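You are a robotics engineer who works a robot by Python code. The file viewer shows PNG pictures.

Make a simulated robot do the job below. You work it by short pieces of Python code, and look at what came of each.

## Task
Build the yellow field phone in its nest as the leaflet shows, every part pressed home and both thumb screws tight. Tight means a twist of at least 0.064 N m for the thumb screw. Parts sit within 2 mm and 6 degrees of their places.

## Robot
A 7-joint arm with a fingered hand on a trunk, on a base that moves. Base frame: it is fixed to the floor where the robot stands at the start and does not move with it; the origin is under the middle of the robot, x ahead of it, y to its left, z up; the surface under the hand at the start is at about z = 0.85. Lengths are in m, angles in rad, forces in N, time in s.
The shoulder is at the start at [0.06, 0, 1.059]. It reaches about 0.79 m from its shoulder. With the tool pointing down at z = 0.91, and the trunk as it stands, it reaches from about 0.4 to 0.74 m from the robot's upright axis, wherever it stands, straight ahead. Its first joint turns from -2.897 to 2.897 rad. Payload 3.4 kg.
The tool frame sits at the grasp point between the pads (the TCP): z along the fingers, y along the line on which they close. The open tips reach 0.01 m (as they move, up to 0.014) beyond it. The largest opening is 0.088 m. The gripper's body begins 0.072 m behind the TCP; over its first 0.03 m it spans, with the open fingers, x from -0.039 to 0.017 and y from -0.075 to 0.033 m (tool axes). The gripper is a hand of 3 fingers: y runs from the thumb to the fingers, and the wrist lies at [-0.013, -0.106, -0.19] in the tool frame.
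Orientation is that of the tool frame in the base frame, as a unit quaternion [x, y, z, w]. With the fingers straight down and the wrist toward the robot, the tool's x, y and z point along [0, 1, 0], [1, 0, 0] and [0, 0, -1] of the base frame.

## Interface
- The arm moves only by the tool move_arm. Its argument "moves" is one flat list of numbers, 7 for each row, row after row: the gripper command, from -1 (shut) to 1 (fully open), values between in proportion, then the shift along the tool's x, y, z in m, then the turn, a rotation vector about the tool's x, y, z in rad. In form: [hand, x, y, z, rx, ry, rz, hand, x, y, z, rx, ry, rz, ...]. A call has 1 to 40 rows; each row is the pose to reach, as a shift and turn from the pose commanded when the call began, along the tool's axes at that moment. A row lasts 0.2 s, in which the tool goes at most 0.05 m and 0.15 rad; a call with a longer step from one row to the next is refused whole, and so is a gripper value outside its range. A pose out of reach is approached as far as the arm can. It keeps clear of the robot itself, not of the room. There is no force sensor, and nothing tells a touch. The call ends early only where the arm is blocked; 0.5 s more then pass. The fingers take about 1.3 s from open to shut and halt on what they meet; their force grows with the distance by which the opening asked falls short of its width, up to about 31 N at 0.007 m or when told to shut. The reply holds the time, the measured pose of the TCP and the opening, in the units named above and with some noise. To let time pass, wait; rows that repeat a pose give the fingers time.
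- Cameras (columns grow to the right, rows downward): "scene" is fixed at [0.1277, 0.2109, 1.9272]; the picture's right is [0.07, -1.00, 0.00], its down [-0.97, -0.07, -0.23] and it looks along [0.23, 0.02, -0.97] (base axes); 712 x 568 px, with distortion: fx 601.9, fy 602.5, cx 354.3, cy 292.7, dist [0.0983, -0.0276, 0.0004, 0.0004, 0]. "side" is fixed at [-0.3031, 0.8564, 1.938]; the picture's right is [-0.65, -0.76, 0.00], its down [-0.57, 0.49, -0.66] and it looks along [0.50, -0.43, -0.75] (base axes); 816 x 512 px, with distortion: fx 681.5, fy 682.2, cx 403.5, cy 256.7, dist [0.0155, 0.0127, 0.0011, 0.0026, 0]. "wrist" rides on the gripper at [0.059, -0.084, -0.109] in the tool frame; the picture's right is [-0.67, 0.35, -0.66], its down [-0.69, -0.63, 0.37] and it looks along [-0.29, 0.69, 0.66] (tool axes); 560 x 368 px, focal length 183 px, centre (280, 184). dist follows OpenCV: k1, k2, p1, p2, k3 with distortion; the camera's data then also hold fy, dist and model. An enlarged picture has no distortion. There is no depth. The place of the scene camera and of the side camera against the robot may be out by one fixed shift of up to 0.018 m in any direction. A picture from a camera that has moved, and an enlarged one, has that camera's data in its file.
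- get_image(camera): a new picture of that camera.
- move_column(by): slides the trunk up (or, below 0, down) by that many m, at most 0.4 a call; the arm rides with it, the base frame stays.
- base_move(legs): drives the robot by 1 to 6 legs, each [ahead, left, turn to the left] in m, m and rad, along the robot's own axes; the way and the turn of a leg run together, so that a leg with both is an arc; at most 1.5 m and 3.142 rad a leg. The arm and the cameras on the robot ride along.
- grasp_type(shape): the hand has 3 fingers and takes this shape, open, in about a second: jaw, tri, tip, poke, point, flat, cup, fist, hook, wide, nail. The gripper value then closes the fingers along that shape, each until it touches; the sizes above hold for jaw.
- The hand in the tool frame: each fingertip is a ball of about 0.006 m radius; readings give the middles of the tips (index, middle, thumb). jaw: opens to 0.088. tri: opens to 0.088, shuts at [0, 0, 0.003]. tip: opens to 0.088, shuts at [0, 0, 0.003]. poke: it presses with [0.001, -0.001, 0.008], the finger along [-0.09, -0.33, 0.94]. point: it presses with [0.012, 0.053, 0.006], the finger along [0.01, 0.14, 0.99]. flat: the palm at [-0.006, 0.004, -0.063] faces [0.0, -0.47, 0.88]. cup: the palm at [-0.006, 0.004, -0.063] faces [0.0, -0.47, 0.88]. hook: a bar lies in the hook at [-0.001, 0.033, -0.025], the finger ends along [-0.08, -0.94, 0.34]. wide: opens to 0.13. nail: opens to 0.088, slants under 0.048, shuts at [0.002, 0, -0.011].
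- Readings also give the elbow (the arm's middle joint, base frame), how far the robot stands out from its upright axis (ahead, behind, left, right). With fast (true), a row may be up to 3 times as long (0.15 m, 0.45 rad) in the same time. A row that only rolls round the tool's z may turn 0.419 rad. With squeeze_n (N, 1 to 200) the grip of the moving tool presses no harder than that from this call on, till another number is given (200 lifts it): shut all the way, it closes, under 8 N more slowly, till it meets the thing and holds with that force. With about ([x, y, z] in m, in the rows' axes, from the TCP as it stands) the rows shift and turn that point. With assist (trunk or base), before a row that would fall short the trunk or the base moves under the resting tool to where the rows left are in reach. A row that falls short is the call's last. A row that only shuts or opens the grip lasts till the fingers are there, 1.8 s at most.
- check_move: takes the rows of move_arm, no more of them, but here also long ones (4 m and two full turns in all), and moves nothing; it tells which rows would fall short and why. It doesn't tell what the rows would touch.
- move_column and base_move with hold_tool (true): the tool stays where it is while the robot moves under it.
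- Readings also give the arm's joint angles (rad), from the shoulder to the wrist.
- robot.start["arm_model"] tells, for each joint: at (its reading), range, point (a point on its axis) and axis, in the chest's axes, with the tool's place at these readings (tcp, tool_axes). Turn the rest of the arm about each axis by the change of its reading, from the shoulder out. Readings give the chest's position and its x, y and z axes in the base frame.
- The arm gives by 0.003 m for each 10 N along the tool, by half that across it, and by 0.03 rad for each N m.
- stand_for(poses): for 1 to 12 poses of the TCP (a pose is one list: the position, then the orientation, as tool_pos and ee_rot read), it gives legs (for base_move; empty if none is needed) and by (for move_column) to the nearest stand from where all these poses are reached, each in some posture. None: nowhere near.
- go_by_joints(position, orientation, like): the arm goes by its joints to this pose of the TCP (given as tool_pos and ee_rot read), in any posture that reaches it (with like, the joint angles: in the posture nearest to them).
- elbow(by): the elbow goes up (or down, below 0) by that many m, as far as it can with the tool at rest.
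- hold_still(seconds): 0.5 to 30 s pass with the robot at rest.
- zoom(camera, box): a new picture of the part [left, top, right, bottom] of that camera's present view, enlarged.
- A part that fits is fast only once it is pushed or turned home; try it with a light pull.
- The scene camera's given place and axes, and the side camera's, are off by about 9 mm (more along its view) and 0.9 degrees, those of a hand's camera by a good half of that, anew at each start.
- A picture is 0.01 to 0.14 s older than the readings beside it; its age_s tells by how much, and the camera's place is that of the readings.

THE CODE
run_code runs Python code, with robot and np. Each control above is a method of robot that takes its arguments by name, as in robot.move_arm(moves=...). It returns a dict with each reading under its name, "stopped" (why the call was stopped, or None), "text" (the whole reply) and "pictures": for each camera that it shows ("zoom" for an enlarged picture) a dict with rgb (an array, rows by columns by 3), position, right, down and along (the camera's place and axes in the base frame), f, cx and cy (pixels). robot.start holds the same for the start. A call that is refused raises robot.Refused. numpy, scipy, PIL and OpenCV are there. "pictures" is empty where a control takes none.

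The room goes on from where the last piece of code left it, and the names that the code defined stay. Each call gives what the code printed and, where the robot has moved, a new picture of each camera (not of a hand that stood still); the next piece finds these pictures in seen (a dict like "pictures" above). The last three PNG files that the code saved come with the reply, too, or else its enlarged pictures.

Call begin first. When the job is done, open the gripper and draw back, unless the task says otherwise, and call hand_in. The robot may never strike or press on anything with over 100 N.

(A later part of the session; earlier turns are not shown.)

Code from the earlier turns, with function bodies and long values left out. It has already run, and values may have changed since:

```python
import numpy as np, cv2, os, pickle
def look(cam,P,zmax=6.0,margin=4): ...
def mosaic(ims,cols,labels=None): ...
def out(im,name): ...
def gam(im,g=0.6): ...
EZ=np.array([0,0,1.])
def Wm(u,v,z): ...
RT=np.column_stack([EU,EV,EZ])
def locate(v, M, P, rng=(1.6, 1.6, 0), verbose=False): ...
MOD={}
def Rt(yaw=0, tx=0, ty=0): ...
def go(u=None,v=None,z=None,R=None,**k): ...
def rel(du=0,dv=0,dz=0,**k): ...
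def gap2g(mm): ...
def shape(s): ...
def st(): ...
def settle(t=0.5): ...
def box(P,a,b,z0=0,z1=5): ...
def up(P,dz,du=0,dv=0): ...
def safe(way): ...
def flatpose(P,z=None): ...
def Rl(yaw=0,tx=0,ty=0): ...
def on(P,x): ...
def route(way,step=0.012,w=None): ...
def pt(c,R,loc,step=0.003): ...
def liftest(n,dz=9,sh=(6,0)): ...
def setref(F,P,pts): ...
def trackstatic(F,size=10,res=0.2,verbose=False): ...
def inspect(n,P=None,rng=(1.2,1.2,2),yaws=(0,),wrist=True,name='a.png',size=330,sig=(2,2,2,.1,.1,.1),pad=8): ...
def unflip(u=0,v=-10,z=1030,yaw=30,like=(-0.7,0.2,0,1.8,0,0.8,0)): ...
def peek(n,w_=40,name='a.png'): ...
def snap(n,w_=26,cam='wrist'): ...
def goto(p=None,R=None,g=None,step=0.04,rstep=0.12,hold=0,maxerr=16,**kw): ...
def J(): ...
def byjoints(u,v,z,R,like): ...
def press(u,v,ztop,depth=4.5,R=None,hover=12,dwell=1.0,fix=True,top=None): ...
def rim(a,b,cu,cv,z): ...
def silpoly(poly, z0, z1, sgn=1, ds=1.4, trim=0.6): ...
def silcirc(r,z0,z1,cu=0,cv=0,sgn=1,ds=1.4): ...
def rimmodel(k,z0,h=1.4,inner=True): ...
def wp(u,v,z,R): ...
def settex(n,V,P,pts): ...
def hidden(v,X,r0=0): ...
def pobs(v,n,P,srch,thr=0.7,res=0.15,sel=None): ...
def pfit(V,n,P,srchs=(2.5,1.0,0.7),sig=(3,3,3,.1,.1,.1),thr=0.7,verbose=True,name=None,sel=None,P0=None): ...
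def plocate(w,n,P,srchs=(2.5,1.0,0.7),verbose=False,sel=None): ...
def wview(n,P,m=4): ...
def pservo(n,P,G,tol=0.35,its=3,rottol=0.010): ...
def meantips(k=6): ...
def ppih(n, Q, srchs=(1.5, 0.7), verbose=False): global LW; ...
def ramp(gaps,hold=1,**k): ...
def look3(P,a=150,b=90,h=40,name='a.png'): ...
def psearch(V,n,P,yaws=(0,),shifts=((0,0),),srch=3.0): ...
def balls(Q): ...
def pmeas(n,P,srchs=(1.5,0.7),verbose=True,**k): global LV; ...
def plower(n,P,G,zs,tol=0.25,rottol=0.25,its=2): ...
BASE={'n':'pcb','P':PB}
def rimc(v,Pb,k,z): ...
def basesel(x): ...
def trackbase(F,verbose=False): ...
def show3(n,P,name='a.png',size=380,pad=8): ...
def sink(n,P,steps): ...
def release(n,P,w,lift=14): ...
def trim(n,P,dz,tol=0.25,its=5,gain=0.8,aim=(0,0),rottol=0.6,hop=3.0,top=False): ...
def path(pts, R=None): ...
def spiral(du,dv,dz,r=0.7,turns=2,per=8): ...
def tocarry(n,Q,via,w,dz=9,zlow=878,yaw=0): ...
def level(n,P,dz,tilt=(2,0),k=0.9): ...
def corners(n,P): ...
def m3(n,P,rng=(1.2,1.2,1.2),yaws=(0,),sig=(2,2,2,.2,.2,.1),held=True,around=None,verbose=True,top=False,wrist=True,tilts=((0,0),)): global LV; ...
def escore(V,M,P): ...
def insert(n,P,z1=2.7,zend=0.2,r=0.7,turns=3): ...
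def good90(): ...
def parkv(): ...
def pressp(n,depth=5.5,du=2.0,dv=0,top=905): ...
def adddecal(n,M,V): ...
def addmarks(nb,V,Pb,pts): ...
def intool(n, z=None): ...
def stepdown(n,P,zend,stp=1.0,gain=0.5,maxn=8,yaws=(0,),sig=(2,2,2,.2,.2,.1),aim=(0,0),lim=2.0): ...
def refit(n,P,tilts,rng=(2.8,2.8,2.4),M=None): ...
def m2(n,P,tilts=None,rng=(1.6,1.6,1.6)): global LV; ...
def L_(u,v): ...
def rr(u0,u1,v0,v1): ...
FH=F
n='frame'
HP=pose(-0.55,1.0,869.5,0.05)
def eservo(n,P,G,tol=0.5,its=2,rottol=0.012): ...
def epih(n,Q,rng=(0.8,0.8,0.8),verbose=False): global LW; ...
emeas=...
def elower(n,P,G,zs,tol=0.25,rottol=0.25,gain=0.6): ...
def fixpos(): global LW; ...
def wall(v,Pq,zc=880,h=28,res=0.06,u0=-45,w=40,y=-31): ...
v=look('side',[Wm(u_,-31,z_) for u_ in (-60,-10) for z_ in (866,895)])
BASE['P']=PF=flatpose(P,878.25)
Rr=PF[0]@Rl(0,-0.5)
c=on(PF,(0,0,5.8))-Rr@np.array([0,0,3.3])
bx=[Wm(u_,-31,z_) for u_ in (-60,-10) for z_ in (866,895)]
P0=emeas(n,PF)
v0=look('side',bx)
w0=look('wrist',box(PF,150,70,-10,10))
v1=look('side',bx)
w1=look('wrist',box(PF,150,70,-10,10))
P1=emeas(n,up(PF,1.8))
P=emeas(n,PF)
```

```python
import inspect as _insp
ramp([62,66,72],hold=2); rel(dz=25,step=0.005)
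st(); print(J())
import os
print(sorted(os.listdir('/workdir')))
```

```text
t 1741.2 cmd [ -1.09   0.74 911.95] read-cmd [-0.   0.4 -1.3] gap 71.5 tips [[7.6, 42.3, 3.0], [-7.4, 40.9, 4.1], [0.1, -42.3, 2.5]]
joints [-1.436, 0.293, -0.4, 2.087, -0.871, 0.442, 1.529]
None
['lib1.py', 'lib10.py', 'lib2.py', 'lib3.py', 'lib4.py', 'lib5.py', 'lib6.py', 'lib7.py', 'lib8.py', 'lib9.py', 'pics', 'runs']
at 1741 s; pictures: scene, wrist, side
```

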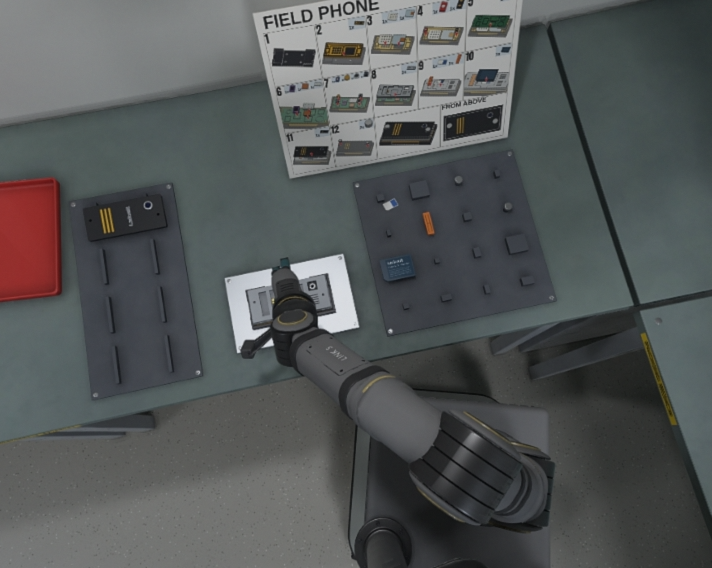

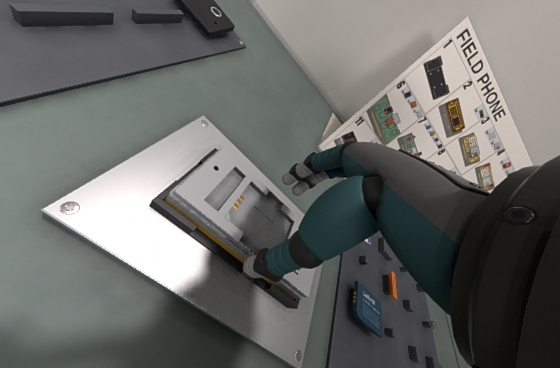

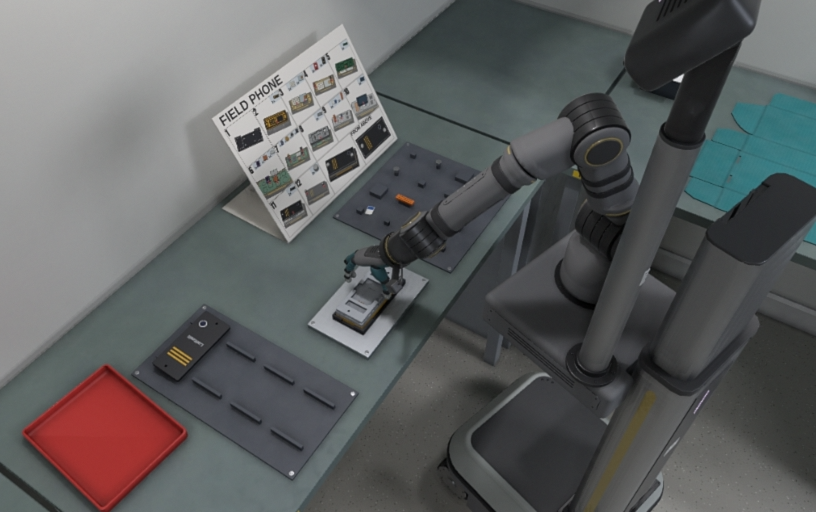

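View /workdir/lib7.py

```text
     1	
     2	def fitscale(V,M,P,fixz=None,r=0.5,its=4):
     3	    M=np.array(M); sc=np.ones(3); P=(Rz(Rot.from_matrix(P[0]).as_euler('xyz')[2]),P[1].copy())
     4	    if fixz is not None: P[1][2]=fixz
     5	    for it in range(its):
     6	        D=[]
     7	        for v in V:
     8	            ok,uv,n,s=visible(v,M,P)
     9	            if ok.sum()<4: continue
    10	            uv,n,s,m=uv[ok],n[ok],s[ok],M[ok]; k=np.linspace(-1,1,21); rp=np.maximum(r*s,2.0)
    11	            R_=resp(v,uv[:,None]+n[:,None]*(k[None,:,None]*rp[:,None,None]),n[:,None],1.2)
    12	            j=(R_*np.exp(-0.5*(k/0.9)**2))[:,1:-1].argmax(1)+1; i=np.arange(len(j)); a,b,c=R_[i,j-1],R_[i,j],R_[i,j+1]
    13	            g=(b>=a)&(b>c)&(b>0.02); off=(k[j]+0.1*(a-c)/(2*(a-2*b+c)-1e-9))*rp
    14	            D.append((v,camT(v),m[g,:3],(uv+n*off[:,None])[g],n[g],s[g]))
    15	        def f(x):
    16	            Q=dP(P,np.r_[x[:2],0,0,0,x[2]])
    17	            return np.r_[np.concatenate([((prj(v,CT,(X*(1+x[3:]))@Q[0].T+Q[1])-uv)*n).sum(1)/s/0.1 for v,CT,X,uv,n,s in D]),x[2:]/0.05]
    18	        x=least_squares(f,np.zeros(6),loss='cauchy').x; P=dP(P,np.r_[x[:2],0,0,0,x[2]]); M[:,:3]*=1+x[3:]
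    19	    return M,P
    20	def Rt(yaw=0,tx=0,ty=0):
    21	    # tool axes in the base frame; yaw in degrees from the table's v axis, tilts about the tool's x,y in degrees
    22	    return Rdown(TH+np.radians(yaw),np.radians(tx),np.radians(ty))
    23	def cmdT(): return toT(S['cp'],S['cR'])
    24	def readT(): return toT(S['p'],S['R'])
    25	def go(u=None,v=None,z=None,R=None,**k):
    26	    c=Tm(S['cp']); return goto(Wm(c[0] if u is None else u,c[1] if v is None else v,c[2] if z is None else z),R,**k)
    27	def rel(du=0,dv=0,dz=0,**k):
    28	    c=Tm(S['cp']); return go(c[0]+du,c[1]+dv,c[2]+dz,**k)
    29	def gap2g(mm): return mm/44.0-1
    30	def shape(s):
    31	    upd(robot.grasp_type(shape=s)); S['g']=1.0
    32	def st():
    33	    r=S['r']; print('t',r['time_s'],'cmd',Tm(S['cp']).round(2),'read-cmd',(Tm(S['p'])-Tm(S['cp'])).round(1),'gap',round(r['finger_gap']*1000,1),'tips',(np.array(r['fingertips'])*1000).round(1).tolist())
    34	def settle(t=0.5): upd(robot.hold_still(seconds=t))
    35	def box(P,a,b,z0=0,z1=5): return [Wm(*(P[0]@np.array([i*a/2,j*b/2,z])+P[1])) for i in(-1,1) for j in(-1,1) for z in (z0,z1)]
    36	def tipsT(H=None):
    37	    H=readT() if H is None else H
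    38	    return [H[0]@(np.array(t)*1000)+H[1] for t in S['r']['fingertips']]
    39	
    40	def correct(P,G,rot=True,**k):
    41	    if not rot: G=(P[0],G[1])
    42	    C=mul(mul(G,inv(P)),cmdT()); p,R=toW(C); U,_,Vt=np.linalg.svd(R); k.setdefault('step',0.004); k.setdefault('rstep',0.03)
    43	    goto(p,U@Vt,**k); settle(); return G
    44	def hand(M,P,a,b,z0=0,z1=10,rng=(1.6,1.6,0),verbose=False):
    45	    v=look('wrist',box(P,a,b,z0,z1)); H=locate(v,M,P,rng,verbose); v.H=H; return v
    46	def dstr(H,G): return 'd=%s rot(mrad)=%s'%((H[1]-G[1]).round(2),(Rot.from_matrix(H[0]@G[0].T).as_rotvec()*1000).round(1))
    47	def fixed(P,a,b,z0=0,z1=10,cs=('scene','side')): return [look(c,box(P,a,b,z0,z1)) for c in cs]
    48	def meas(n,P,a,b,h=10,rng=(1.2,1.2,1.2),yaws=(0,),**k):
    49	    global LV
    50	    LV=fixed(P,a,b,0,h); Q=coarse(LV,MOD[n],P,rng,yaws); return fit(LV,MOD[n],Q,name=n,**k)
    51	def up(P,dz,du=0,dv=0): return P[0],P[1]+np.array([du,dv,dz])
    52	
    53	def toolT(u,v,z,yaw=0,tx=0,ty=0): return RT.T@Rt(yaw,tx,ty),np.array([u,v,z],float)
    54	def servo(n,P,G,tol=0.4,its=3,rng=(2,2,2),rottol=0.012,dims=None):
    55	    a,b,h=DIM[n] if dims is None else dims
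    56	    for i in range(its+1):
    57	        v=hand(MOD[n],P,a+4,b+4,0,h,rng=rng); e=v.H[1]-G[1]; ro=np.linalg.norm(Rot.from_matrix(v.H[0]@G[0].T).as_rotvec())
    58	        if (abs(e)<tol).all() and ro<rottol or i==its: break
    59	        correct(v.H,G,rot=ro>=rottol)
    60	    print('servo',i,dstr(v.H,G)); return v
    61	def occl(V):
    62	    for v in V: v.occ=[(t,6.5) for t in tipsT()]
    63	    return V
    64	def inhand(n,P,rng=(1.2,1.2,1.2),yaws=(0,),cs=('scene','side'),sig=(2,2,2,.1,.1,.1),wrist=True):
    65	    # fixed cameras give the part's pose; the wrist picture is taken for the eye
    66	    global LV
    67	    a,b,h=DIM[n]; LV=occl(fixed(P,a,b,0,h,cs)); Q=coarse(LV,MOD[n],P,rng,yaws); Q=fit(LV,MOD[n],Q,name=n,sig=sig)
    68	    if wrist:
    69	        w=occl([look('wrist',box(Q,a+6,b+6,-3,h))])[0]; LV=LV+[w]
    70	        w.Q=fit([w],MOD[n],coarse([w],MOD[n],Q,(1.2,1.2,1.2)),name='  wrist',sig=(1,1,1,.05,.05,.05))
    71	    return Q
    72	def show(n,P,name='a.png',size=400,extra=[],pad=8):
    73	    out(mosaic([draw(v,[(MOD[n],getattr(v,'Q',P))]+(extra if not hasattr(v,'Q') else []),size=size,pad=pad) for v in LV],3),name)
    74	
    75	def sync(H=None):
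    76	    if H is None: S['cp'],S['cR']=S['p'].copy(),S['R'].copy()
    77	    else: S['cp'],S['cR']=toW(H)
    78	def base(a,l,t=0.0,**k):
    79	    r=upd(robot.base_move(legs=[[a,l,t]],**k)); settle(); sync(); print('base',r['robot x, y, heading'])
    80	def safe(way):
    81	    t=check(way)
    82	    if not t.startswith('every row'): raise RuntimeError(t)
    83	
    84	def yawof(P): return np.degrees(np.arctan2(P[0][1,0],P[0][0,0]))
    85	def approach(n,yawoff,zc,opening,du=0,dv=0,tx=-0.9,ty=0,tipz=2.9,hover=16,top=925):
    86	    # zc: height of the ball centres over the part's bottom
    87	    P=PO[n]; c=P[0]@np.array([du,dv,zc])+P[1]; yw=yawof(P)+yawoff; Rr=toolT(0,0,0,yw,tx,ty)[0]; c=c-Rr@np.array([0,0,tipz]); R=Rt(yw,tx,ty)
    88	    safe([(Wm(c[0],c[1],top),R),(Wm(*c),R)])
    89	    go(c[0],c[1],top,R,g=gap2g(opening)); go(z=c[2]+hover,step=0.015); settle()
    90	    servo(n,P,(Rr,c+[0,0,hover]),tol=0.8,its=2)
    91	    rel(dz=-hover+1.0,step=0.005); settle()
    92	    v=servo(n,P,(Rr,c)); st(); return v
    93	
    94	def carry(G,PIH,top=925,step=0.03):
    95	    C=mul(G,inv(PIH)); p,R=toW(C); pt=p.copy(); pt[2]=top/1000; p0=S['cp'].copy(); p0[2]=top/1000
    96	    safe([(p0,S['cR']),(pt,R),(p,R)])
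    97	    goto(p0,step=0.012); goto(pt,R,step=step); goto(p,R,step=0.01); settle()
    98	def flatpose(P,z=None): return pose(P[1][0],P[1][1],P[1][2] if z is None else z,yawof(P))
    99	
```

View /workdir/lib8.py

```text
     1	
     2	def hullmask(v,items,grow=0.8):
     3	    m=np.zeros(v.rgb.shape[:2],np.uint8); CT=camT(v)
     4	    for M,P in items:
     5	        X=M[:,:3]@P[0].T+P[1]; uv=prj(v,CT,X); s=v.f/np.linalg.norm(CT[1]-P[1]); h=cv2.convexHull(uv.astype(np.int32))
     6	        cv2.fillConvexPoly(m,h,1); cv2.polylines(m,[h],True,1,max(1,int(2*grow*s)))
     7	    return m>0
     8	STATIC={}
     9	def m3(n,P,rng=(1.2,1.2,1.2),yaws=(0,),sig=(2,2,2,.1,.1,.1),held=True,around=None,verbose=True,cs=('scene','side'),refit=True):
    10	    # part n and the built phone (STATIC['M'] at STATIC['P']) from all three cameras
    11	    global LV
    12	    a,b,h=DIM[n]; F=fixed(P,a,b,0,h,cs); around=around or STATIC.get('around',40); w=look('wrist',box(P,a+4,b+4,-2,h)+box(seat(n),a+around,min(b+around,62),-2,4)); LV=F+[w]
    13	    if held: occl(LV)
    14	    Q=coarse(LV,MOD[n],P,rng,yaws); Q=fit(LV,MOD[n],Q,sig=sig,rs=(1.0,0.6),verbose=False)
    15	    for v in LV: v.mask=hullmask(v,[(MOD[n],Q)]+STATIC.get('hide',[]))
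    16	    if refit: STATIC['P']=fit(F,STATIC['M'],flatpose(STATIC['P'],STATIC['z']),sig=(.5,.5,.02,.0003,.0003,.005),rs=(0.6,0.4,0.3),verbose=False)
    17	    w.H=locate(w,STATIC['M'],STATIC['P'],rng=(1.6,1.6,0.8))
    18	    for v in LV: v.mask=None
    19	    Q=coarse(LV,MOD[n],Q,(0.8,0.8,0.8)); Q=fit(LV,MOD[n],Q,sig=sig,rs=(0.7,0.5,0.35,0.3),verbose=False)
    20	    if verbose:
    21	        fit(LV,MOD[n],Q,sig=sig,rs=(0.3,),name=n+' off seat '+pstr(mul(inv(seat(n)),Q))+' abs')
    22	    return Q
    23	def seat(n): return mul(STATIC['P'],SEAT[n])
    24	def show3(n,P,name='a.png',size=420,pad=8):
    25	    out(mosaic([draw(v,[(MOD[n],P),(STATIC['M'],STATIC['P'])],size=size,pad=pad) for v in LV],3),name)
    26	def align(n,P,dz,tol=0.2,its=6,ztol=0.5,off=None,rottol=0.8,gain=1.0):
    27	    for i in range(its):
    28	        G=up(seat(n),dz) if off is None else mul(up(seat(n),dz),off); e=mul(inv(G),P); ro=np.degrees(Rot.from_matrix(e[0]).as_rotvec())
    29	        rbad=abs(ro[2])>rottol or max(abs(ro[:2]))>2.5*rottol
    30	        if max(abs(e[1][:2]))<tol and abs(e[1][2])<ztol and not rbad: break
    31	        g=gain if np.linalg.norm(e[1])>1.2 else 0.75*gain
    32	        G2=(Rot.from_rotvec(Rot.from_matrix(G[0]@P[0].T).as_rotvec()*0.7).as_matrix()@P[0],P[1]+(G[1]-P[1])*g)
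    33	        G2=correct(P,G2,rot=rbad); P=m3(n,G2)
    34	    return P
    35	
    36	def toponly(n):
    37	    M=MOD[n]; return M[(M[:,8]>0.9)&(abs(M[:,5])<0.1)]
    38	def inspect(n,P=None,rng=(1.2,1.2,2),yaws=(0,),wrist=True,name='a.png',size=420,sig=(2,2,2,.1,.1,.1),pad=6):
    39	    global LV
    40	    a,b,h=DIM[n]; P=seat(n) if P is None else P; F=fixed(P,a,b,0,h); LV=list(F); M=toponly(n)
    41	    for v in F: v.mask=hullmask(v,[(MOD[n],P)]+STATIC.get('hide',[]))
    42	    STATIC['P']=fit(F,STATIC['M'],flatpose(STATIC['P'],STATIC['z']),sig=(.5,.5,.02,.0003,.0003,.005),rs=(0.8,0.6,0.4,0.3),verbose=False)
    43	    if wrist:
    44	        w=look('wrist',box(P,a+30,b+30,-4,h))
    45	        if w is not None:
    46	            w.mask=hullmask(w,[(MOD[n],P)]+STATIC.get('hide',[])); w.H=locate(w,STATIC['M'],STATIC['P'],rng=(1.6,1.6,0.8)); LV.append(w)
    47	    for v in LV: v.mask=None
    48	    Q=fit(LV,M,coarse(LV,M,P,rng,yaws),sig=sig,verbose=False); fit(LV,M,Q,sig=sig,rs=(0.3,),name=n+' off seat '+pstr(mul(inv(seat(n)),Q))+' abs')
    49	    if name: out(mosaic([draw(v,[(M[::3],Q)],size=size,pad=pad) for v in LV],3),name)
    50	    return Q
    51	
    52	def track(V,P,pts,P0,size=8,res=0.15,srch=1.5,ref=None):
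    53	    # patches on a part (local pts), reference = the first scene mosaic with the part at P0
    54	    o=[]
    55	    for x in pts:
    56	        x=np.array(x,float); R0=RT@P0[0]; R1=RT@P[0]
    57	        rf=refpatch(ref or VS,Wm(*(P0[0]@x+P0[1])),R0[:,0],R0[:,1],size/1000,res/1000); rs=[]
    58	        for v in V:
    59	            Q,s=match(rf,v,Wm(*(P[0]@x+P[1])),R1[:,0],R1[:,1],size/1000,res/1000,srch/1000)
    60	            if Q is not None and s>0.6: rs.append(v.ray(v.proj(Q)))
    61	        o.append(Tm(tri(rs)[0]) if len(rs)>1 else np.full(3,np.nan))
    62	    return np.array(o)
    63	def local(P,X): return (X-P[1])@P[0]
    64	def poke(u,v,z,depth=6,yaw=90,tx=0,ty=0,dwell=1.0,hover=8,verbose=True):
    65	    # press on the point (u,v,z) with the ball of the poke finger
    66	    R=Rt(yaw,tx,ty); c=np.array([u,v,z+6.2])-(RT.T@R)@POKE
    67	    go(c[0],c[1],c[2]+hover,R,step=0.02); go(z=c[2]+1,step=0.004); settle()
    68	    t=tipsT()[0]; e=np.array([u,v])-t[:2]
    69	    if np.linalg.norm(e)>1.3: rel(*(e*0.6)); 
    70	    go(z=c[2]-depth,step=0.0015); settle(dwell)
    71	    if verbose: st(); print('  tip',tipsT()[0].round(1))
    72	    go(z=c[2]+hover,step=0.003)
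    73	
    74	def hand(M,P,a,b,z0=0,z1=10,rng=(1.6,1.6,0),verbose=False,k=0.7):
    75	    v=occl([look('wrist',box(P,a,b,z0,z1))])[0]; C0=v.pose()[1]; locate(v,M,P,rng,verbose); R,C=v.fix
    76	    d=Wm(*P[1])-C; d/=np.linalg.norm(d); v.fix=(R,C-d*(d@(C-C0))*k); v.H=toT(*tool_from_cam(*v.fix)); return v
    77	def setstatic():
    78	    STATIC['P']=flatpose(STATIC['P'],STATIC['z'])
    79	def grab(n,sq=5,lift=4):
    80	    goto(g=-1,hold=1,squeeze_n=sq); settle(); st()
    81	    rel(dz=lift,step=0.002); settle(); st()
    82	    P=inhand(n,up(PO[n],lift-1),rng=(2.4,2.4,2.8),yaws=(-3,0,3)); show(n,P,size=330); return P
    83	
    84	def approachP(n,Rloc,cloc,opening,tipz=2.9,hover=16,top=925,dirz=None,tol=0.4):
    85	    # Rloc: tool axes in the part frame; cloc: the point between the ball centres in the part frame
    86	    P=PO[n]; Rr=P[0]@Rloc; c=P[0]@np.array(cloc,float)+P[1]-Rr@np.array([0,0,tipz]); R=RT@Rr
    87	    safe([(Wm(c[0],c[1],top),R),(Wm(*c),R)])
    88	    go(c[0],c[1],top,R,g=gap2g(opening)); go(z=c[2]+hover,step=0.015); settle()
    89	    servo(n,P,(Rr,c+[0,0,hover]),tol=0.8,its=2)
    90	    rel(dz=-hover+1.0,step=0.005); settle()
    91	    v=servo(n,P,(Rr,c),tol=tol); st(); return v
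    92	def Rl(yaw=0,tx=0,ty=0): return toolT(0,0,0,yaw,tx,ty)[0]
    93	def held(w):
    94	    g=S['r']['finger_gap']*1000
    95	    if g<w-9 or g<1.0: raise RuntimeError('lost the part, gap %.1f'%g)
    96	
    97	def pih(n,Q,rng=(0.8,0.8,0.8)):
    98	    # the part's pose in the tool frame, from the wrist picture alone (Q: guess in the tool frame)
    99	    a,b,h=DIM[n]; P=mul(readT(),Q); w=occl([look('wrist',box(P,a+6,b+6,-3,h))])[0]; H=toT(*tool_from_cam(*w.pose())); P=mul(H,Q)
   100	    P=fit([w],MOD[n],coarse([w],MOD[n],P,rng),sig=(1,1,1,.05,.05,.05),verbose=False); w.Q=P
   101	    global LW; LW=w
   102	    return mul(inv(H),P)
   103	def dq(A,B): return 'shift %s turn %s'%((B[1]-A[1]).round(2),np.degrees(Rot.from_matrix(B[0]@A[0].T).as_rotvec()).round(1))
   104	
   105	def Ry(a): return Rot.from_euler('y',a,degrees=True).as_matrix()
   106	def Rx(a): return Rot.from_euler('x',a,degrees=True).as_matrix()
   107	def tilted(R,pt,at): return R,np.array(at,float)-R@np.array(pt,float)
   108	def where(n,P,pts): 
   109	    E=mul(inv(seat(n)),P); return np.array([E[0]@np.array(p,float)+E[1] for p in pts]).round(2)
   110	
   111	def drag(at,d,depth=0.8,yaw=90,hover=8,tx=0,ty=0,step=0.001,lift=True):
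   112	    # at: point on the top face (table mm); d: list of (du,dv[,dz]) moves
   113	    R=Rt(yaw,tx,ty); c=np.array(at,float)+[0,0,6.2]-(RT.T@R)@POKE
   114	    go(c[0],c[1],c[2]+hover,R,step=0.02); go(z=c[2]+1.5,step=0.003); settle()
   115	    e=readT()[1]-cmdT()[1]; go(z=c[2]-depth-0.5*e[2],step=0.001); settle(); st()
   116	    for m in d: rel(*m,step=step)
   117	    settle(); st()
   118	    if lift: rel(dz=hover+2,step=0.003)
   119	def park(): go(max(15,Tm(S['cp'])[0]),48,max(918,Tm(S['cp'])[2]),Rt(90),step=0.025); settle()
   120	def on(P,x): return P[0]@np.array(x,float)+P[1]
   121	
   122	def quick(n,P,rng=(1.6,1.6,1.2),yaws=(0,),top=True):
   123	    global LV
   124	    a,b,h=DIM[n]; LV=occl(fixed(P,a,b,0,h)); M=toponly(n) if top else MOD[n]
   125	    for v in LV: v.mask=hullmask(v,[(MOD[n],P)]+STATIC.get('hide',[]))
   126	    STATIC['P']=fit(LV,STATIC['M'],flatpose(STATIC['P'],STATIC['z']),sig=(.5,.5,.02,.0003,.0003,.005),rs=(0.8,0.6,0.4,0.3),verbose=False)
   127	    for v in LV: v.mask=None
   128	    Q=fit(LV,M,coarse(LV,M,P,rng,yaws),verbose=False); print(n,'off seat',pstr(mul(inv(seat(n)),Q))); return Q
   129	
   130	def ball(c,R,step=0.003):
   131	    # bring the poke ball's centre to c (table mm)
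   132	    t=np.array(c,float)-(RT.T@R)@POKE; return go(t[0],t[1],t[2],R,step=step)
   133	def ballpos(): 
   134	    H=readT(); return H[0]@POKE+H[1]
   135	def fixpos(n=1):
   136	    # measured hand pose from the wrist picture on the phone
   137	    global LW
   138	    w=look('wrist',box(STATIC['P'],110,62,0,8)); w.mask=hullmask(w,STATIC.get('hide',[])); LW=w
   139	    return locate(w,STATIC['M'],STATIC['P'],rng=(1.6,1.6,0.8))
   140	
   141	def eul(P): return Rot.from_matrix(P[0]).as_euler('xyz',degrees=True)
   142	def lower(n,P,G,zs,tol=0.3,dims=None,maxtilt=2.2,meas_=None):
   143	    for dz in zs:
   144	        e=G[1]-P[1]; d=np.where(abs(e[:2])>tol,e[:2]*0.8,0); z=G[1][2]+dz-P[1][2]
   145	        rel(d[0],d[1],z,step=0.0015); settle(); P0=up(P,z,*d)
   146	        P=meas_(P0) if meas_ else inhand(n,P0,wrist=False)
   147	        if abs(eul(P)[:2]).max()>maxtilt or P[1][2]>P0[1][2]+1.3: print('hung up'); break
   148	    return P
   149	
   150	TRAY=854.2
   151	NAILC=np.array([2.0,0,-11.0])
   152	def nailpick(n,yawoff,opening,du=0,dv=0,press=1.0,sq=5,top=915,surf=TRAY,tx=0,ty=0,close=True):
   153	    P=PO[n]; yw=yawof(P)+yawoff; Rr=Rl(yw,tx,ty); c=on(P,(du,dv,0)); c[2]=surf+6.6; c=c-Rr@NAILC; R=RT@Rr
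   154	    safe([(Wm(c[0],c[1],top),R),(Wm(*c),R)])
   155	    go(c[0],c[1],top,R,g=gap2g(opening)); go(z=c[2]+14,step=0.015); settle()
   156	    servo(n,P,(Rr,c+[0,0,14]),tol=0.6,its=2); rel(dz=-10.5,step=0.005); settle()
   157	    v=servo(n,P,(Rr,c+[0,0,3.5]),tol=0.45,its=2); st()
   158	    rel(dz=c[2]-press-v.H[1][2],step=0.002); settle(); st()
   159	    if close: goto(g=-1,hold=1,squeeze_n=sq); settle(); st()
   160	def tipsin(P): print('tips in part',[local(P,t).round(1).tolist() for t in tipsT()[::2]])
   161	
   162	def route(way,step=0.012,w=None):
   163	    safe([(Wm(*p),R) for p,R in way])
   164	    for p,R in way:
   165	        goto(Wm(*p),R,step=step,rstep=0.07)
   166	        if w is not None and S['r']['finger_gap']*1000<w: raise RuntimeError('lost the part near %s'%(p,))
   167	    settle()
   168	def handfor(G,Q): 
   169	    C=mul(G,inv(Q)); return C[1],RT@C[0]
   170	
```

View /workdir/lib9.py

```text
     1	
     2	def align(n,P,dz,tol=0.2,its=6,ztol=0.5,off=None,rottol=0.8,gain=1.0,tilttol=None,tolu=None):
     3	    for i in range(its):
     4	        G=up(seat(n),dz) if off is None else mul(up(seat(n),dz),off); d=G[1]-P[1]; rv=Rot.from_matrix(G[0]@P[0].T).as_rotvec(); ro=np.degrees(rv)
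     5	        bad=np.array([abs(ro[0])>(tilttol or 2.5*rottol),abs(ro[1])>(tilttol or 2.5*rottol),abs(ro[2])>rottol]); tb=abs(d)>np.array([tolu or tol,tol,ztol])
     6	        if not bad.any() and not tb.any(): break
     7	        if Tm(S['p'])[2]-Tm(S['cp'])[2]>STATIC.get('zb',0)+2.2 and d[2]<0: print('BLOCKED from below'); break
     8	        g=np.where(abs(d)>1.0,1.0,0.7)*gain
     9	        G2=(Rot.from_rotvec(rv*bad*np.where(abs(ro)>2,0.9,0.6)).as_matrix()@P[0],P[1]+d*g*tb)
    10	        G2=correct(P,G2); P=m3(n,G2,sig=(2,2,2,.2,.2,.1))
    11	    return P
    12	
    13	def off(n,P): return mul(inv(seat(n)),P)
    14	def q3(n,P,rng=(1.6,1.2,0.8),yaws=(-3,0,3),sig=(2,2,2,.2,.2,.1)): return m3(n,P,rng=rng,yaws=yaws,sig=sig)
    15	def pt(c,R,loc,step=0.003):
    16	    t=np.array(c,float)-(RT.T@R)@np.array(loc,float); return go(t[0],t[1],t[2],R,step=step)
    17	
    18	SIG=(2,2,2,.2,.2,.1)
    19	def liftest(n,dz=9,sh=(6,0)):
    20	    rel(dz=dz,step=0.006); rel(sh[0],sh[1],step=0.004); rel(-sh[0],-sh[1],step=0.004); settle(1.5); st()
    21	    best=None
    22	    P=inhand(n,up(PO[n],dz-3.5),rng=(2,2,2.8),yaws=(-4,0,4),sig=SIG); Q=pih(n,mul(inv(readT()),LV[2].Q)); tipsin(mul(readT(),Q))
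    23	    for k in range(2): rel(sh[0]*1.5,sh[1]*1.5,2,step=0.012); rel(-sh[0]*1.5,-sh[1]*1.5,-2,step=0.012)
    24	    settle(1.5); Q1=pih(n,Q); print(dq(Q,Q1)); st()
    25	    P=inhand(n,mul(readT(),Q1),sig=SIG); tipsin(P); show(n,P,'a.png',size=330,pad=14); return Q1
    26	
    27	def nudge(n,P,dirn,done,zb,side=0.0,yaw=90,half=None,stp=0.5,maxn=10,gapo=2.0,tx=0,ty=0):
    28	    # push part n along dirn (unit, table uv) with the poke ball until done(P); side: offset of the contact to the left of the push line
    29	    z0=P[1][2]; d=np.array([*dirn,0.]); l=np.array([-d[1],d[0],0]); dl=P[0].T@d
    30	    half=half if half is not None else abs(dl[0])*DIM[n][0]/2*(abs(dl[0])>0.7)+abs(dl[1])*DIM[n][1]/2*(abs(dl[1])>0.7)
    31	    dz=zb-(P[1][2]+DIM[n][2]); r=np.sqrt(36-max(dz,0)**2); c=P[1]-d*(half+r+gapo)+l*side; R=Rt(yaw,tx,ty)
    32	    ball((c[0],c[1],max(zb+14,min(ballpos()[2],905))),R,0.012); ball((c[0],c[1],zb+3),R,0.004); settle()
    33	    H=fixpos(); b=on(H,POKE); rel(c[0]-b[0],c[1]-b[1],zb-b[2],step=0.0015); rel(*(d*(gapo-0.6)),step=0.001); settle()
    34	    for k in range(maxn):
    35	        P=m3(n,flatpose(P,z0),rng=(0.8,0.8,0),yaws=(-2,0,2),sig=(2,2,.02,.002,.002,.1),top=True)
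    36	        if done(P): break
    37	        rel(*(d*stp),step=0.001); settle()
    38	    rel(*(-d*2),step=0.001); rel(dz=12,step=0.004); return P
    39	
    40	REF={}
    41	def setref(F,P,pts): REF.update(V={v.cam:v for v in F},P=P,pts=[np.array(p,float) for p in pts])
    42	def trackstatic(F,size=10,res=0.2,verbose=False):
    43	    A=[];B=[]
    44	    for v in F:
    45	        if v.cam not in REF['V']: continue
    46	        for x in REF['pts']:
    47	            X=on(REF['P'],x); rf=refpatch(REF['V'][v.cam],Wm(*X),EU,EV,size/1000,res/1000)
    48	            Q,s=match(rf,v,Wm(*X),EU,EV,size/1000,res/1000,0.002)
    49	            if Q is not None and s>0.8: A.append(X[:2]); B.append(Tm(Q)[:2])
    50	    if len(A)<2: print('static: too few patches'); return STATIC['P']
    51	    A,B=np.array(A),np.array(B); c=REF['P'][1][:2]; y0=np.radians(yawof(STATIC['P'])-yawof(REF['P']))
    52	    f=lambda x: np.r_[((A+x[:2]+x[2]*np.stack([-(A-c)[:,1],(A-c)[:,0]],1)-B)/0.06).ravel(),(x[2]-y0)/0.005]
    53	    x=least_squares(f,np.r_[np.median(B-A,0),y0],loss='cauchy').x
    54	    STATIC['P']=(Rz(x[2])@REF['P'][0],REF['P'][1]+[x[0],x[1],0])
    55	    if verbose: print('static',pstr(STATIC['P']),len(A),(np.median(abs(f(x)))*0.06).round(3))
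    56	    return STATIC['P']
    57	def m3(n,P,rng=(1.2,1.2,1.2),yaws=(0,),sig=(2,2,2,.1,.1,.1),held=True,around=None,verbose=True,top=False,wrist=True):
    58	    global LV
    59	    a,b,h=DIM[n]; F=fixed(P,a,b,0,h); around=around or STATIC.get('around',40); trackstatic(F); M=toponly(n) if top else MOD[n]
    60	    w=look('wrist',box(P,a+4,b+4,-2,h)+box(seat(n),a+around,min(b+around,62),-2,4)) if wrist else None; LV=F+([w] if w is not None else [])
    61	    if held: occl(LV)
    62	    if w is not None:
    63	        w.mask=hullmask(w,[(MOD[n],P)]+STATIC.get('hide',[]),grow=1.5); w.H=locate(w,STATIC['M'],STATIC['P'],rng=(1.6,1.6,0.8)); w.mask=None
    64	    Q=coarse(LV,M,P,rng,yaws); Q=fit(LV,M,Q,sig=sig,P0=P,rs=(1.0,0.7,0.5,0.35,0.3),verbose=False)
    65	    if verbose: fit(LV,M,Q,sig=sig,P0=P,rs=(0.3,),name=n+' off seat '+pstr(mul(inv(seat(n)),Q))+' abs')
    66	    return Q
    67	def inspect(n,P=None,rng=(1.2,1.2,2),yaws=(0,),wrist=True,name='a.png',size=330,sig=(2,2,2,.1,.1,.1),pad=8):
    68	    Q=m3(n,seat(n) if P is None else P,rng,yaws,sig,top=True,wrist=wrist)
    69	    if name: out(mosaic([draw(v,[(toponly(n)[::3],Q)],size=size,pad=pad) for v in LV],3),name)
    70	    return Q
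    71	
    72	def unflip(u=0,v=-10,z=1030,yaw=30,like=(-0.7,0.2,0,1.8,0,0.8,0)):
    73	    go(z=z-30,step=0.03); p=Wm(u,v,z); R=Rt(yaw)
    74	    upd(robot.go_by_joints(position=[float(x) for x in p],orientation=[float(x) for x in Rot.from_matrix(R).as_quat()],like=list(like))); settle()
    75	    S['cp'],S['cR']=p,R; print('joints',S['r']['joint angles'],err())
    76	
```

View /workdir/lib10.py

```text
     1	
     2	def goto(p=None,R=None,g=None,step=0.04,rstep=0.12,hold=0,maxerr=16,**kw):
     3	    p=S['cp'].copy() if p is None else np.array(p,float); R=S['cR'] if R is None else R; g=S['g'] if g is None else g
     4	    rows=rows_to(S['cp'],S['cR'],[(p,R,g)],step,rstep)+[(p,R,g)]*hold
     5	    while rows:
     6	        ch,rows=rows[:40],rows[40:]
     7	        r=upd(robot.move_arm(moves=flat(S['cp'],S['cR'],ch),**kw))
     8	        S['cp'],S['cR'],S['g']=ch[-1][0].copy(),ch[-1][1].copy(),ch[-1][2]
     9	        if r.get('stopped') or 'short' in r['text']:
    10	            print(r['text']); S['cp'],S['cR']=S['p'].copy(),S['R'].copy(); raise RuntimeError('stopped or short')
    11	        if np.linalg.norm(S['p']-S['cp'])*1000>maxerr: st(); raise RuntimeError('far from the aim')
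    12	    return r
    13	def J(): print('joints',S['r']['joint angles'])
    14	def byjoints(u,v,z,R,like):
    15	    p=Wm(u,v,z); upd(robot.go_by_joints(position=[float(x) for x in p],orientation=[float(x) for x in Rot.from_matrix(R).as_quat()],like=list(like))); settle()
    16	    S['cp'],S['cR']=p,R; J(); st()
    17	
    18	def press(u,v,ztop,depth=4.5,R=None,hover=12,dwell=1.0,fix=True,top=None):
    19	    R=Rt(90) if R is None else R; c=np.array([u,v,ztop+6.2])
    20	    zt=max(c[2]+hover+8,top or 0); safe([(Wm(u,v,zt),R),(Wm(u,v,ztop),R)])
    21	    ball((u,v,zt),R,0.015); ball((u,v,c[2]+hover),R,0.005); settle()
    22	    b=on(fixpos(),POKE) if fix else ballpos(); e=c+[0,0,hover]-b; print('  corr',e.round(1))
    23	    if np.linalg.norm(e)>4.5: raise RuntimeError('hand is off')
    24	    rel(e[0],e[1],e[2]-hover+1.5,step=0.003); settle(); z0=(Tm(S['p'])-Tm(S['cp']))[2]
    25	    rel(dz=-1.5-depth,step=0.0012); settle(dwell); d=(Tm(S['p'])-Tm(S['cp'])); print('  press give',(d[2]-z0).round(1),'ball',ballpos().round(1),'tip',tipsT()[0].round(1))
    26	    rel(dz=depth+hover,step=0.003)
    27	
    28	def silpoly(poly,z0,z1,sgn=1,ds=1.4,trim=0.6):
    29	    # outline edges of a wall whose top and sides have one colour; sgn=-1 for the inside of a pocket
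    30	    o=[]; n=len(poly)
    31	    for i in range(n):
    32	        a,b=poly[i],poly[(i+1)%n]; d=np.subtract(b,a); d=d/np.linalg.norm(d); N=np.array([d[1],-d[0],0])*sgn
    33	        o+=seg((*a,z1),(*b,z1),[-N+[0,0,0.12]],ds=ds,trim=trim)+seg((*a,z0),(*b,z0),[N+[0,0,0.12]],ds=ds,trim=trim)
    34	    return o
    35	def silcirc(r,z0,z1,cu=0,cv=0,sgn=1,ds=1.4):
    36	    n=max(8,int(2*np.pi*r/ds)); o=[]
    37	    for t in np.arange(n)*2*np.pi/n:
    38	        c,s=np.cos(t),np.sin(t); N=np.array([c,s,0])*sgn
    39	        o.append(np.r_[cu+r*c,cv+r*s,z1,-s,c,0,-N+[0,0,.12],-N+[0,0,.12]]); o.append(np.r_[cu+r*c,cv+r*s,z0,-s,c,0,N+[0,0,.12],N+[0,0,.12]])
    40	    return o
    41	def rimmodel(k,z0,h=1.4,inner=True):
    42	    cu,cv,a,b=POCK[k]
    43	    if b is None: return silcirc(a/2+1.6,z0,z0+h,cu,cv)+(silcirc(a/2+0.4,z0,z0+h,cu,cv,-1) if inner else [])
    44	    return silpoly(rect(a+3.2,b+3.2,cu,cv),z0,z0+h)+(silpoly(rect(a+0.8,b+0.8,cu,cv),z0,z0+h,-1,trim=1.2) if inner else [])
    45	
    46	TEX={}
    47	def settex(n,V,P,pts): TEX[n]=dict(refs=[(v,P) for v in V],pts=[np.array(p,float) for p in pts],cache={})
    48	def hidden(v,X,r0=0):
    49	    C=camT(v)[1]; e=C-X; e/=np.linalg.norm(e)
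    50	    for c,r in getattr(v,'occ',[]):
    51	        d=c-X; t=d@e
    52	        if t>-r*0.3 and np.linalg.norm(d-t*e)<r+r0: return True
    53	    return False
    54	def pobs(v,n,P,srch,thr=0.7,res=0.15,sel=None):
    55	    T=TEX[n]; CT=camT(v); H,Wd=v.rgb.shape[:2]; o=[]; R1=RT@P[0]
    56	    for i,x in enumerate(T['pts']):
    57	        if sel is not None and not sel(x): continue
    58	        X=on(P,x[:3]); uv=prj(v,CT,X)
    59	        if not(8<uv[0]<Wd-8 and 8<uv[1]<H-8) or (X-CT[1])@CT[0][:,2]<10 or hidden(v,X): continue
    60	        if getattr(v,'mask',None) is not None and v.mask[int(uv[1]),int(uv[0])]: continue
    61	        e=P[0].T@(CT[1]-X); e/=np.linalg.norm(e); best=None
    62	        for k,(rv,P0) in enumerate(T['refs']):
    63	            X0=on(P0,x[:3]); C0=camT(rv); u0=prj(rv,C0,X0); h0,w0=rv.rgb.shape[:2]
    64	            if not(10<u0[0]<w0-10 and 10<u0[1]<h0-10) or hidden(rv,X0,x[3]/2): continue
    65	            e0=P0[0].T@(C0[1]-X0); c=e0@e/np.linalg.norm(e0)
    66	            if best is None or c>best[0]: best=(c,k)
    67	        if best is None: continue
    68	        k=best[1]; rs=res*max(1,x[3]/10)
    69	        if (i,k,rs) not in T['cache']:
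    70	            rv,P0=T['refs'][k]; R0=RT@P0[0]; T['cache'][i,k,rs]=refpatch(rv,Wm(*on(P0,x[:3])),R0[:,0],R0[:,1],x[3]/1000,rs/1000)
    71	        Q,s=match(T['cache'][i,k,rs],v,Wm(*X),R1[:,0],R1[:,1],x[3]/1000,rs/1000,srch/1000)
    72	        if Q is not None and s>thr: o.append((x[:3],v.proj(Q),v.f/((X-CT[1])@CT[0][:,2]),s,i))
    73	    return o
    74	def pfit(V,n,P,srchs=(2.5,1.0,0.7),sig=(3,3,3,.1,.1,.1),thr=0.7,verbose=True,name=None,sel=None,P0=None):
    75	    P0=P if P0 is None else P0; sig=np.array(sig,float)
    76	    for sr in srchs:
    77	        D=[]
    78	        for v in V:
    79	            o=pobs(v,n,P,sr,thr,sel=sel)
    80	            if o: D.append((v,camT(v),np.array([a[0] for a in o]),np.array([a[1] for a in o]),np.array([a[2] for a in o]))); v.obs=o
    81	            else: v.obs=[]
    82	        if not D: print('pfit: nothing seen'); return P
    83	        for sc in (max(0.3*sr,0.1),0.1*max(sr,0.8)):
    84	            def f(x):
    85	                Q=dP(P,x); e=np.concatenate([(prj(v,CT,X@Q[0].T+Q[1])-uv)/s[:,None]/sc for v,CT,X,uv,s in D]); m=(e*e).sum(1)+1e-12
    86	                return np.r_[(e*np.sqrt(np.log1p(m)/m)[:,None]).ravel(),np.r_[Q[1]-P0[1],Rot.from_matrix(Q[0]@P0[0].T).as_rotvec()]/sig]
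    87	            so=least_squares(f,np.zeros(6),x_scale=[.1,.1,.1,.003,.003,.003],max_nfev=25); P=dP(P,so.x)
    88	    info=[]; tot=0
    89	    for v,CT,X,uv,s in D:
    90	        e=np.linalg.norm(prj(v,CT,X@P[0].T+P[1])-uv,axis=1)/s; info.append('%s %d/%d %.2f'%(v.cam,(e<0.2).sum(),len(e),np.median(e))); tot+=(e<0.2).sum()
    91	    try: sd=np.sqrt(np.diag(np.linalg.inv(so.jac.T@so.jac)))
    92	    except Exception: sd=np.ones(6)*9
    93	    TEX[n]['n']=tot; TEX[n]['sd']=sd
    94	    if verbose: print(name or n,pstr(P),info,'sd',np.round(sd[:3],2),np.degrees(sd[3:]).round(2))
    95	    return P
    96	def plocate(w,n,P,srchs=(2.5,1.0,0.7),verbose=False,sel=None):
    97	    w.fix=None; Q=pfit([w],n,P,srchs,sig=(1.0,1.0,1.0,.003,.003,.003),verbose=verbose,name='plocate',sel=sel)
    98	    CT=mul(mul(P,inv(Q)),camT(w)); w.fix=(RT@CT[0],Wm(*CT[1])); w.H=toT(*tool_from_cam(*w.fix)); return w.H
    99	
   100	def wview(n,P,m=4):
   101	    a,b,h=DIM[n]; return occl([look('wrist',box(P,a+m,b+m,0,h))])[0]
   102	def pservo(n,P,G,tol=0.35,its=3,rottol=0.010):
   103	    for i in range(its+1):
   104	        w=wview(n,P); H=plocate(w,n,P); e=H[1]-G[1]; ro=np.linalg.norm(Rot.from_matrix(H[0]@G[0].T).as_rotvec())
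   105	        if TEX[n]['n']<5: raise RuntimeError('part not seen')
   106	        if (abs(e)<tol).all() and ro<rottol or i==its: break
   107	        if np.linalg.norm(e)>5: raise RuntimeError('far off %s'%e)
   108	        correct(H,(G[0],H[1]-e*np.where(abs(e)>1,1,0.75)*(abs(e)>np.array(tol)*0.7)),rot=ro>=rottol)
   109	    print('servo',i,dstr(H,G),TEX[n]['n']); return w
   110	def meantips(k=6):
   111	    o=[]
   112	    for i in range(k): settle(); o.append(np.array(S['r']['fingertips'])*1000)
   113	    return np.mean(o,0)
   114	def ppih(n,Q,srchs=(1.5,0.7),verbose=False):
   115	    # the part in the tool frame from the wrist picture
   116	    global LW
   117	    w=wview(n,mul(readT(),Q)); H=toT(*tool_from_cam(*w.pose())); P=pfit([w],n,mul(H,Q),srchs,verbose=verbose); LW=w; return mul(inv(H),P)
   118	
   119	def ramp(gaps,hold=1,**k):
   120	    rows=[]
   121	    for x in gaps: rows+=[(S['cp'],S['cR'],gap2g(x))]*hold
   122	    for i in range(0,len(rows),40):
   123	        upd(robot.move_arm(moves=flat(S['cp'],S['cR'],rows[i:i+40]),**k))
   124	    S['g']=rows[-1][2]; settle()
   125	
   126	def psearch(V,n,P,yaws=(0,),shifts=((0,0),),srch=3.0):
   127	    best=(-1,P)
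   128	    for yw in yaws:
   129	        for sh in shifts:
   130	            Q=(Rz(np.radians(yw))@P[0],P[1]+np.r_[sh,0]); Q=pfit(V,n,Q,srchs=(srch,1.0),verbose=False)
   131	            if TEX[n]['n']>best[0]: best=(TEX[n]['n'],Q)
   132	    return pfit(V,n,best[1],srchs=(0.7,))
   133	
   134	def basesel(x): return all(not(abs(x[0]-SEAT[k][1][0])<DIM[k][0]/2+3.5 and abs(x[1]-SEAT[k][1][1])<DIM[k][1]/2+3.5) or x[2]>SEAT[k][1][2]+DIM[k][2]-0.8 for k in BASE.get('placed',[]))
   135	def trackbase(F,verbose=False):
   136	    P=pfit(F,BASE['n'],BASE['P'],srchs=(1.5,0.6),sig=(1,1,.01,.0002,.0002,.01),verbose=verbose,sel=basesel)
   137	    if TEX[BASE['n']]['n']>=4: BASE['P']=STATIC['P']=flatpose(P,BASE['P'][1][2])
   138	    else: print('base not seen')
	< truncated lines 139-146 >
   147	        c=flatpose(seat(n)); c=(c[0],c[1]+(BASE['P'][1]-c[1])*[0.25,0.5,0]); w=look('wrist',box(P,a+4,b+4,-2,h)+box(c,around or 70,46,0,2))
   148	    LV=F+([w] if w is not None else [])
   149	    if held: occl(LV)
   150	    for v in LV: v.mask=hullmask(v,[(MOD[n],P)],grow=2.0)
   151	    trackbase(F)
   152	    if w is not None: plocate(w,BASE['n'],BASE['P'],sel=basesel); w.n=TEX[BASE['n']]['n']
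   153	    for v in LV: v.mask=None
   154	    Q=coarse(LV,M,P,rng,yaws); Q=fit(LV,M,Q,sig=sig,P0=P,rs=(1.0,0.7,0.5,0.35,0.3),verbose=False)
   155	    if verbose: fit(LV,M,Q,sig=sig,P0=P,rs=(0.3,),name=n+' off seat '+pstr(mul(inv(seat(n)),Q))+(' [%d]'%w.n if w is not None else '')+' abs')
   156	    return Q
   157	def show3(n,P,name='a.png',size=380,pad=8):
   158	    out(mosaic([draw(v,[(MOD[n][::2],P)],size=size,pad=pad) for v in LV],3),name)
   159	
   160	def trim(n,P,dz,tol=0.3,its=6,gain=0.6,aim=(0,0)):
   161	    for i in range(its):
   162	        e=off(n,P)[1]-[aim[0],aim[1],dz]
   163	        if max(abs(e[:2]))<tol and abs(e[2])<0.6: break
   164	        if Tm(S['p'])[2]-Tm(S['cp'])[2]>2.8 and e[2]>0: print('BLOCKED from below'); break
   165	        d=-e*np.where(abs(e)>1,0.9,gain)*(abs(e)>np.array([tol*0.7,tol*0.7,0.5])); rel(*d,step=0.002); settle()
   166	        P=m3(n,up(P,d[2],d[0],d[1]))
   167	    return P
   168	def sink(n,P,steps):
   169	    for d in steps:
   170	        rel(dz=-d,step=0.001); settle(); P=m3(n,up(P,-d*0.8),rng=(0.8,0.8,1.2)); st()
   171	    return P
   172	def release(n,P,w,lift=14):
   173	    ramp([w+3.5],hold=3); st(); rel(dz=3,step=0.001); rel(dz=lift,step=0.005); settle()
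   174	
   175	def trim(n,P,dz,tol=0.25,its=5,gain=0.8,aim=(0,0),rottol=0.6,hop=3.0,top=False):
   176	    for i in range(its):
   177	        E=off(n,P); e=E[1]-[aim[0],aim[1],dz]; yw=yawof(E) if rottol else 0
   178	        if max(abs(e[:2]))<tol and abs(e[2])<0.7 and abs(yw)<=rottol: break
   179	        d=-e*np.where(abs(e)>1,0.95,gain)*(abs(e)>np.array([tol*0.5,tol*0.5,0.4])); r=-yw*0.8 if abs(yw)>rottol*0.8 else 0
   180	        P0=(Rz(np.radians(r))@P[0],P[1]+d); p,R=toW(mul(mul(P0,inv(P)),cmdT())); U,_,Vt=np.linalg.svd(R)
   181	        goto(p+[0,0,hop/1000],U@Vt,step=0.003); goto(p,step=0.0015); settle()
   182	        P=m3(n,P0,top=top)
   183	    return P
   184	
   185	def path(pts,R=None):
   186	    # one row for each table-frame point
   187	    R=S['cR'] if R is None else R; rows=[(Wm(*p),R,S['g']) for p in pts]
   188	    for i in range(0,len(rows),40):
   189	        ch=rows[i:i+40]; r=upd(robot.move_arm(moves=flat(S['cp'],S['cR'],ch))); S['cp'],S['cR']=ch[-1][0].copy(),ch[-1][1].copy()
   190	        if r.get('stopped') or 'short' in r['text']: print(r['text']); sync(); raise RuntimeError('stopped')
   191	    settle()
   192	def spiral(du,dv,dz,r=0.7,turns=2,per=8):
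   193	    c=Tm(S['cp'])+[du,dv,0]; N=turns*per; pts=[]
   194	    for i in range(N):
   195	        a=2*np.pi*i/per; k=min(1,(i+1)/per*2,(N-i)/per*2); pts.append(c+[r*k*np.cos(a),r*k*np.sin(a),dz*(i+1)/N])
   196	    path(pts+[c+[0,0,dz]])
   197	
   198	def tocarry(n,Q,via,w,dz=9,zlow=878,yaw=0):
   199	    c=Tm(S['cp']); R0=S['cR']; G=mul(up(seat(n),dz),pose(0,0,0,yaw)); p2,R2=handfor(G,Q); zl=zlow+p2[2]-G[1][2]
   200	    rv=Rot.from_matrix(R2@R0.T).as_rotvec(); pts=[np.array(c[:2])]+[np.array(v,float) for v in via]; L=np.cumsum([0]+[np.linalg.norm(b-a) for a,b in zip(pts,pts[1:])])
   201	    way=[((c[0],c[1],zl),R0)]+[((*p,zl),Rot.from_rotvec(rv*l/L[-1]).as_matrix()@R0) for p,l in zip(pts[1:],L[1:])]
   202	    way+=[((pts[-1][0]-10,pts[-1][1],p2[2]+1),R2),((p2[0],p2[1],p2[2]+1),R2)]
   203	    route(way,step=0.012,w=w); st(); J()
   204	    Q2=pih(n,Q); print(dq(Q,Q2)); return m3(n,mul(readT(),Q2),rng=(1.6,1.6,1.6))
   205	def level(n,P,dz,tilt=(2,0),k=0.9):
   206	    G=mul(up(seat(n),dz),(Rx(tilt[0])@Ry(tilt[1]),np.zeros(3))); G=(Rot.from_rotvec(Rot.from_matrix(G[0]@P[0].T).as_rotvec()*k).as_matrix()@P[0],G[1])
   207	    correct(P,G,step=0.002); return m3(n,G)
   208	def corners(n,P): print(where(n,P,[(x,y,0) for x,y in rect(*DIM[n][:2])]).tolist())
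   209	
   210	def m3(n,P,rng=(1.2,1.2,1.2),yaws=(0,),sig=(2,2,2,.2,.2,.1),held=True,around=None,verbose=True,top=False,wrist=True,tilts=((0,0),)):
   211	    global LV
   212	    a,b,h=DIM[n]; F=fixed(P,a,b,0,h); M=toponly(n) if top else MOD[n]
   213	    w=None
   214	    if wrist:
   215	        c=flatpose(seat(n)); c=(c[0],c[1]+(BASE['P'][1]-c[1])*[0.25,0.5,0]); w=look('wrist',box(P,a+4,b+4,-2,h)+box(c,around or 80,50,0,2))
   216	    LV=F+([w] if w is not None else [])
   217	    if held: occl(LV)
   218	    for v in LV: v.mask=hullmask(v,[(MOD[n],P)],grow=2.0)
   219	    trackbase(F)
   220	    if w is not None: TEX[BASE['n']]['n']=0; plocate(w,BASE['n'],BASE['P'],sel=basesel); w.n=TEX[BASE['n']]['n']
   221	    for v in LV: v.mask=None
   222	    V=[v for v in LV if v.cam not in BASE.get('skip',())]; best=None
   223	    for tx,ty in tilts:
   224	        P1=(Rx(tx)@Ry(ty)@P[0],P[1]); Q=coarse(V,M,P1,rng,yaws); Q=fit(V,M,Q,sig=sig,P0=P1,rs=(1.0,0.7,0.5,0.35,0.3),verbose=False); s=escore(V,M,Q)
   225	        if best is None or s>best[0]: best=(s,Q)
   226	    Q=best[1]
   227	    if verbose: fit(V,M,Q,sig=sig,P0=Q,rs=(0.3,),name=n+' off seat '+pstr(mul(inv(seat(n)),Q))+(' [%d]'%w.n if w is not None else '')+' abs')
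   228	    return Q
   229	def escore(V,M,P):
   230	    s=0
   231	    for v in V:
   232	        ok,uv,n,_=visible(v,M,P)
   233	        if ok.sum()>3: s+=np.tanh(resp(v,uv[ok][None],n[ok][None],1.2)/0.05).mean()
   234	    return s
   235	
   236	def insert(n,P,z1=2.7,zend=0.2,r=0.7,turns=3):
   237	    e=off(n,P)[1]; rel(-e[0]*0.8,-e[1]*0.8,z1-e[2],step=0.001); settle(); P=m3(n,up(P,z1-e[2],-e[0]*0.8,-e[1]*0.8)); e=off(n,P)[1]; st()
   238	    if max(abs(e[:2]))>1.6: print('too far off'); return P
   239	    spiral(-e[0]*0.7,-e[1]*0.7,-min(3.2,e[2]-zend),r=r,turns=turns); st()
   240	    P=m3(n,(P[0],seat(n)[1]+[0,0,0.6]),rng=(1.2,1.2,1.6),yaws=(-2,0,2)); corners(n,P); return P
   241	
   242	def good90():
   243	    sync(); route([((120,40,990),Rt(90)),((130,-10,1010),Rt(30))],step=0.035)
   244	    byjoints(20,-10,1000,Rt(90),(0.28,0.94,1.27,1.665,-0.4,0.82,-0.95))
   245	def parkv(): go(z=max(915,Tm(S['cp'])[2]),step=0.01); go(25,55,915,Rt(90),step=0.025); settle()
   246	def pressp(n,depth=5.5,du=2.0,dv=0,top=905):
   247	    c=on(seat(n),(0,0,DIM[n][2]-0.3)); press(c[0]+du,c[1]+dv,c[2],depth=depth,top=top)
   248	
   249	def pobs(v,n,P,srch,thr=0.7,res=0.15,sel=None):
   250	    T=TEX[n]; CT=camT(v); H,Wd=v.rgb.shape[:2]; o=[]; R1=RT@P[0]
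   251	    for i,x in enumerate(T['pts']):
   252	        if sel is not None and not sel(x): continue
   253	        X=on(P,x[:3]); uv=prj(v,CT,X)
   254	        if not(8<uv[0]<Wd-8 and 8<uv[1]<H-8) or (X-CT[1])@CT[0][:,2]<10 or hidden(v,X): continue
   255	        if getattr(v,'mask',None) is not None and v.mask[int(uv[1]),int(uv[0])]: continue
   256	        e=P[0].T@(CT[1]-X); e/=np.linalg.norm(e); best=None
   257	        for k,(rv,P0) in enumerate(T['refs']):
   258	            if k not in T.get('allow',{}).get(i,T.get('allow0',range(99))): continue
   259	            X0=on(P0,x[:3]); C0=camT(rv); u0=prj(rv,C0,X0); h0,w0=rv.rgb.shape[:2]
   260	            if not(10<u0[0]<w0-10 and 10<u0[1]<h0-10) or hidden(rv,X0,x[3]/2): continue
   261	            e0=P0[0].T@(C0[1]-X0); c=e0@e/np.linalg.norm(e0)
   262	            if best is None or c>best[0]: best=(c,k)
   263	        if best is None: continue
   264	        k=best[1]; rs=res*max(1,x[3]/10)
   265	        if (i,k,rs) not in T['cache']:
   266	            rv,P0=T['refs'][k]; R0=RT@P0[0]; T['cache'][i,k,rs]=refpatch(rv,Wm(*on(P0,x[:3])),R0[:,0],R0[:,1],x[3]/1000,rs/1000)
   267	        Q,s=match(T['cache'][i,k,rs],v,Wm(*X),R1[:,0],R1[:,1],x[3]/1000,rs/1000,srch/1000)
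   268	        if Q is not None and s>thr: o.append((x[:3],v.proj(Q),v.f/((X-CT[1])@CT[0][:,2]),s,i))
   269	    return o
   270	
   271	def addmarks(nb,V,Pb,pts):
   272	    T=TEX[nb]; T.setdefault('allow',{}); T.setdefault('allow0',list(range(len(T['refs'])))); k0=len(T['refs']); T['refs']+=[(v,Pb) for v in V]
   273	    for p in pts: T['allow'][len(T['pts'])]=list(range(k0,k0+len(V))); T['pts'].append(np.array(p,float))
   274	
   275	def stepdown(n,P,zend,stp=1.0,gain=0.5,maxn=8,yaws=(0,),sig=(2,2,2,.2,.2,.1),aim=(0,0),lim=2.0):
   276	    for k in range(maxn):
   277	        e=off(n,P)[1]-[aim[0],aim[1],0]
   278	        if e[2]<zend: break
   279	        g=np.where(abs(e[:2])>1.0,0.85,gain); d=-e[:2]*g; dz=-min(stp,max(0.6,e[2]-zend+0.3))
   280	        rel(d[0],d[1],dz,step=0.0006); settle(); P=m3(n,up(P,dz*0.9,*d),rng=(1.2,1.2,0.8),yaws=yaws,sig=sig)
   281	        r=Tm(S['p'])[2]-Tm(S['cp'])[2]; print('   read-cmd z %.1f gap %.1f'%(r,S['r']['finger_gap']*1000))
   282	        if r>lim: break
   283	    return P
   284	
```

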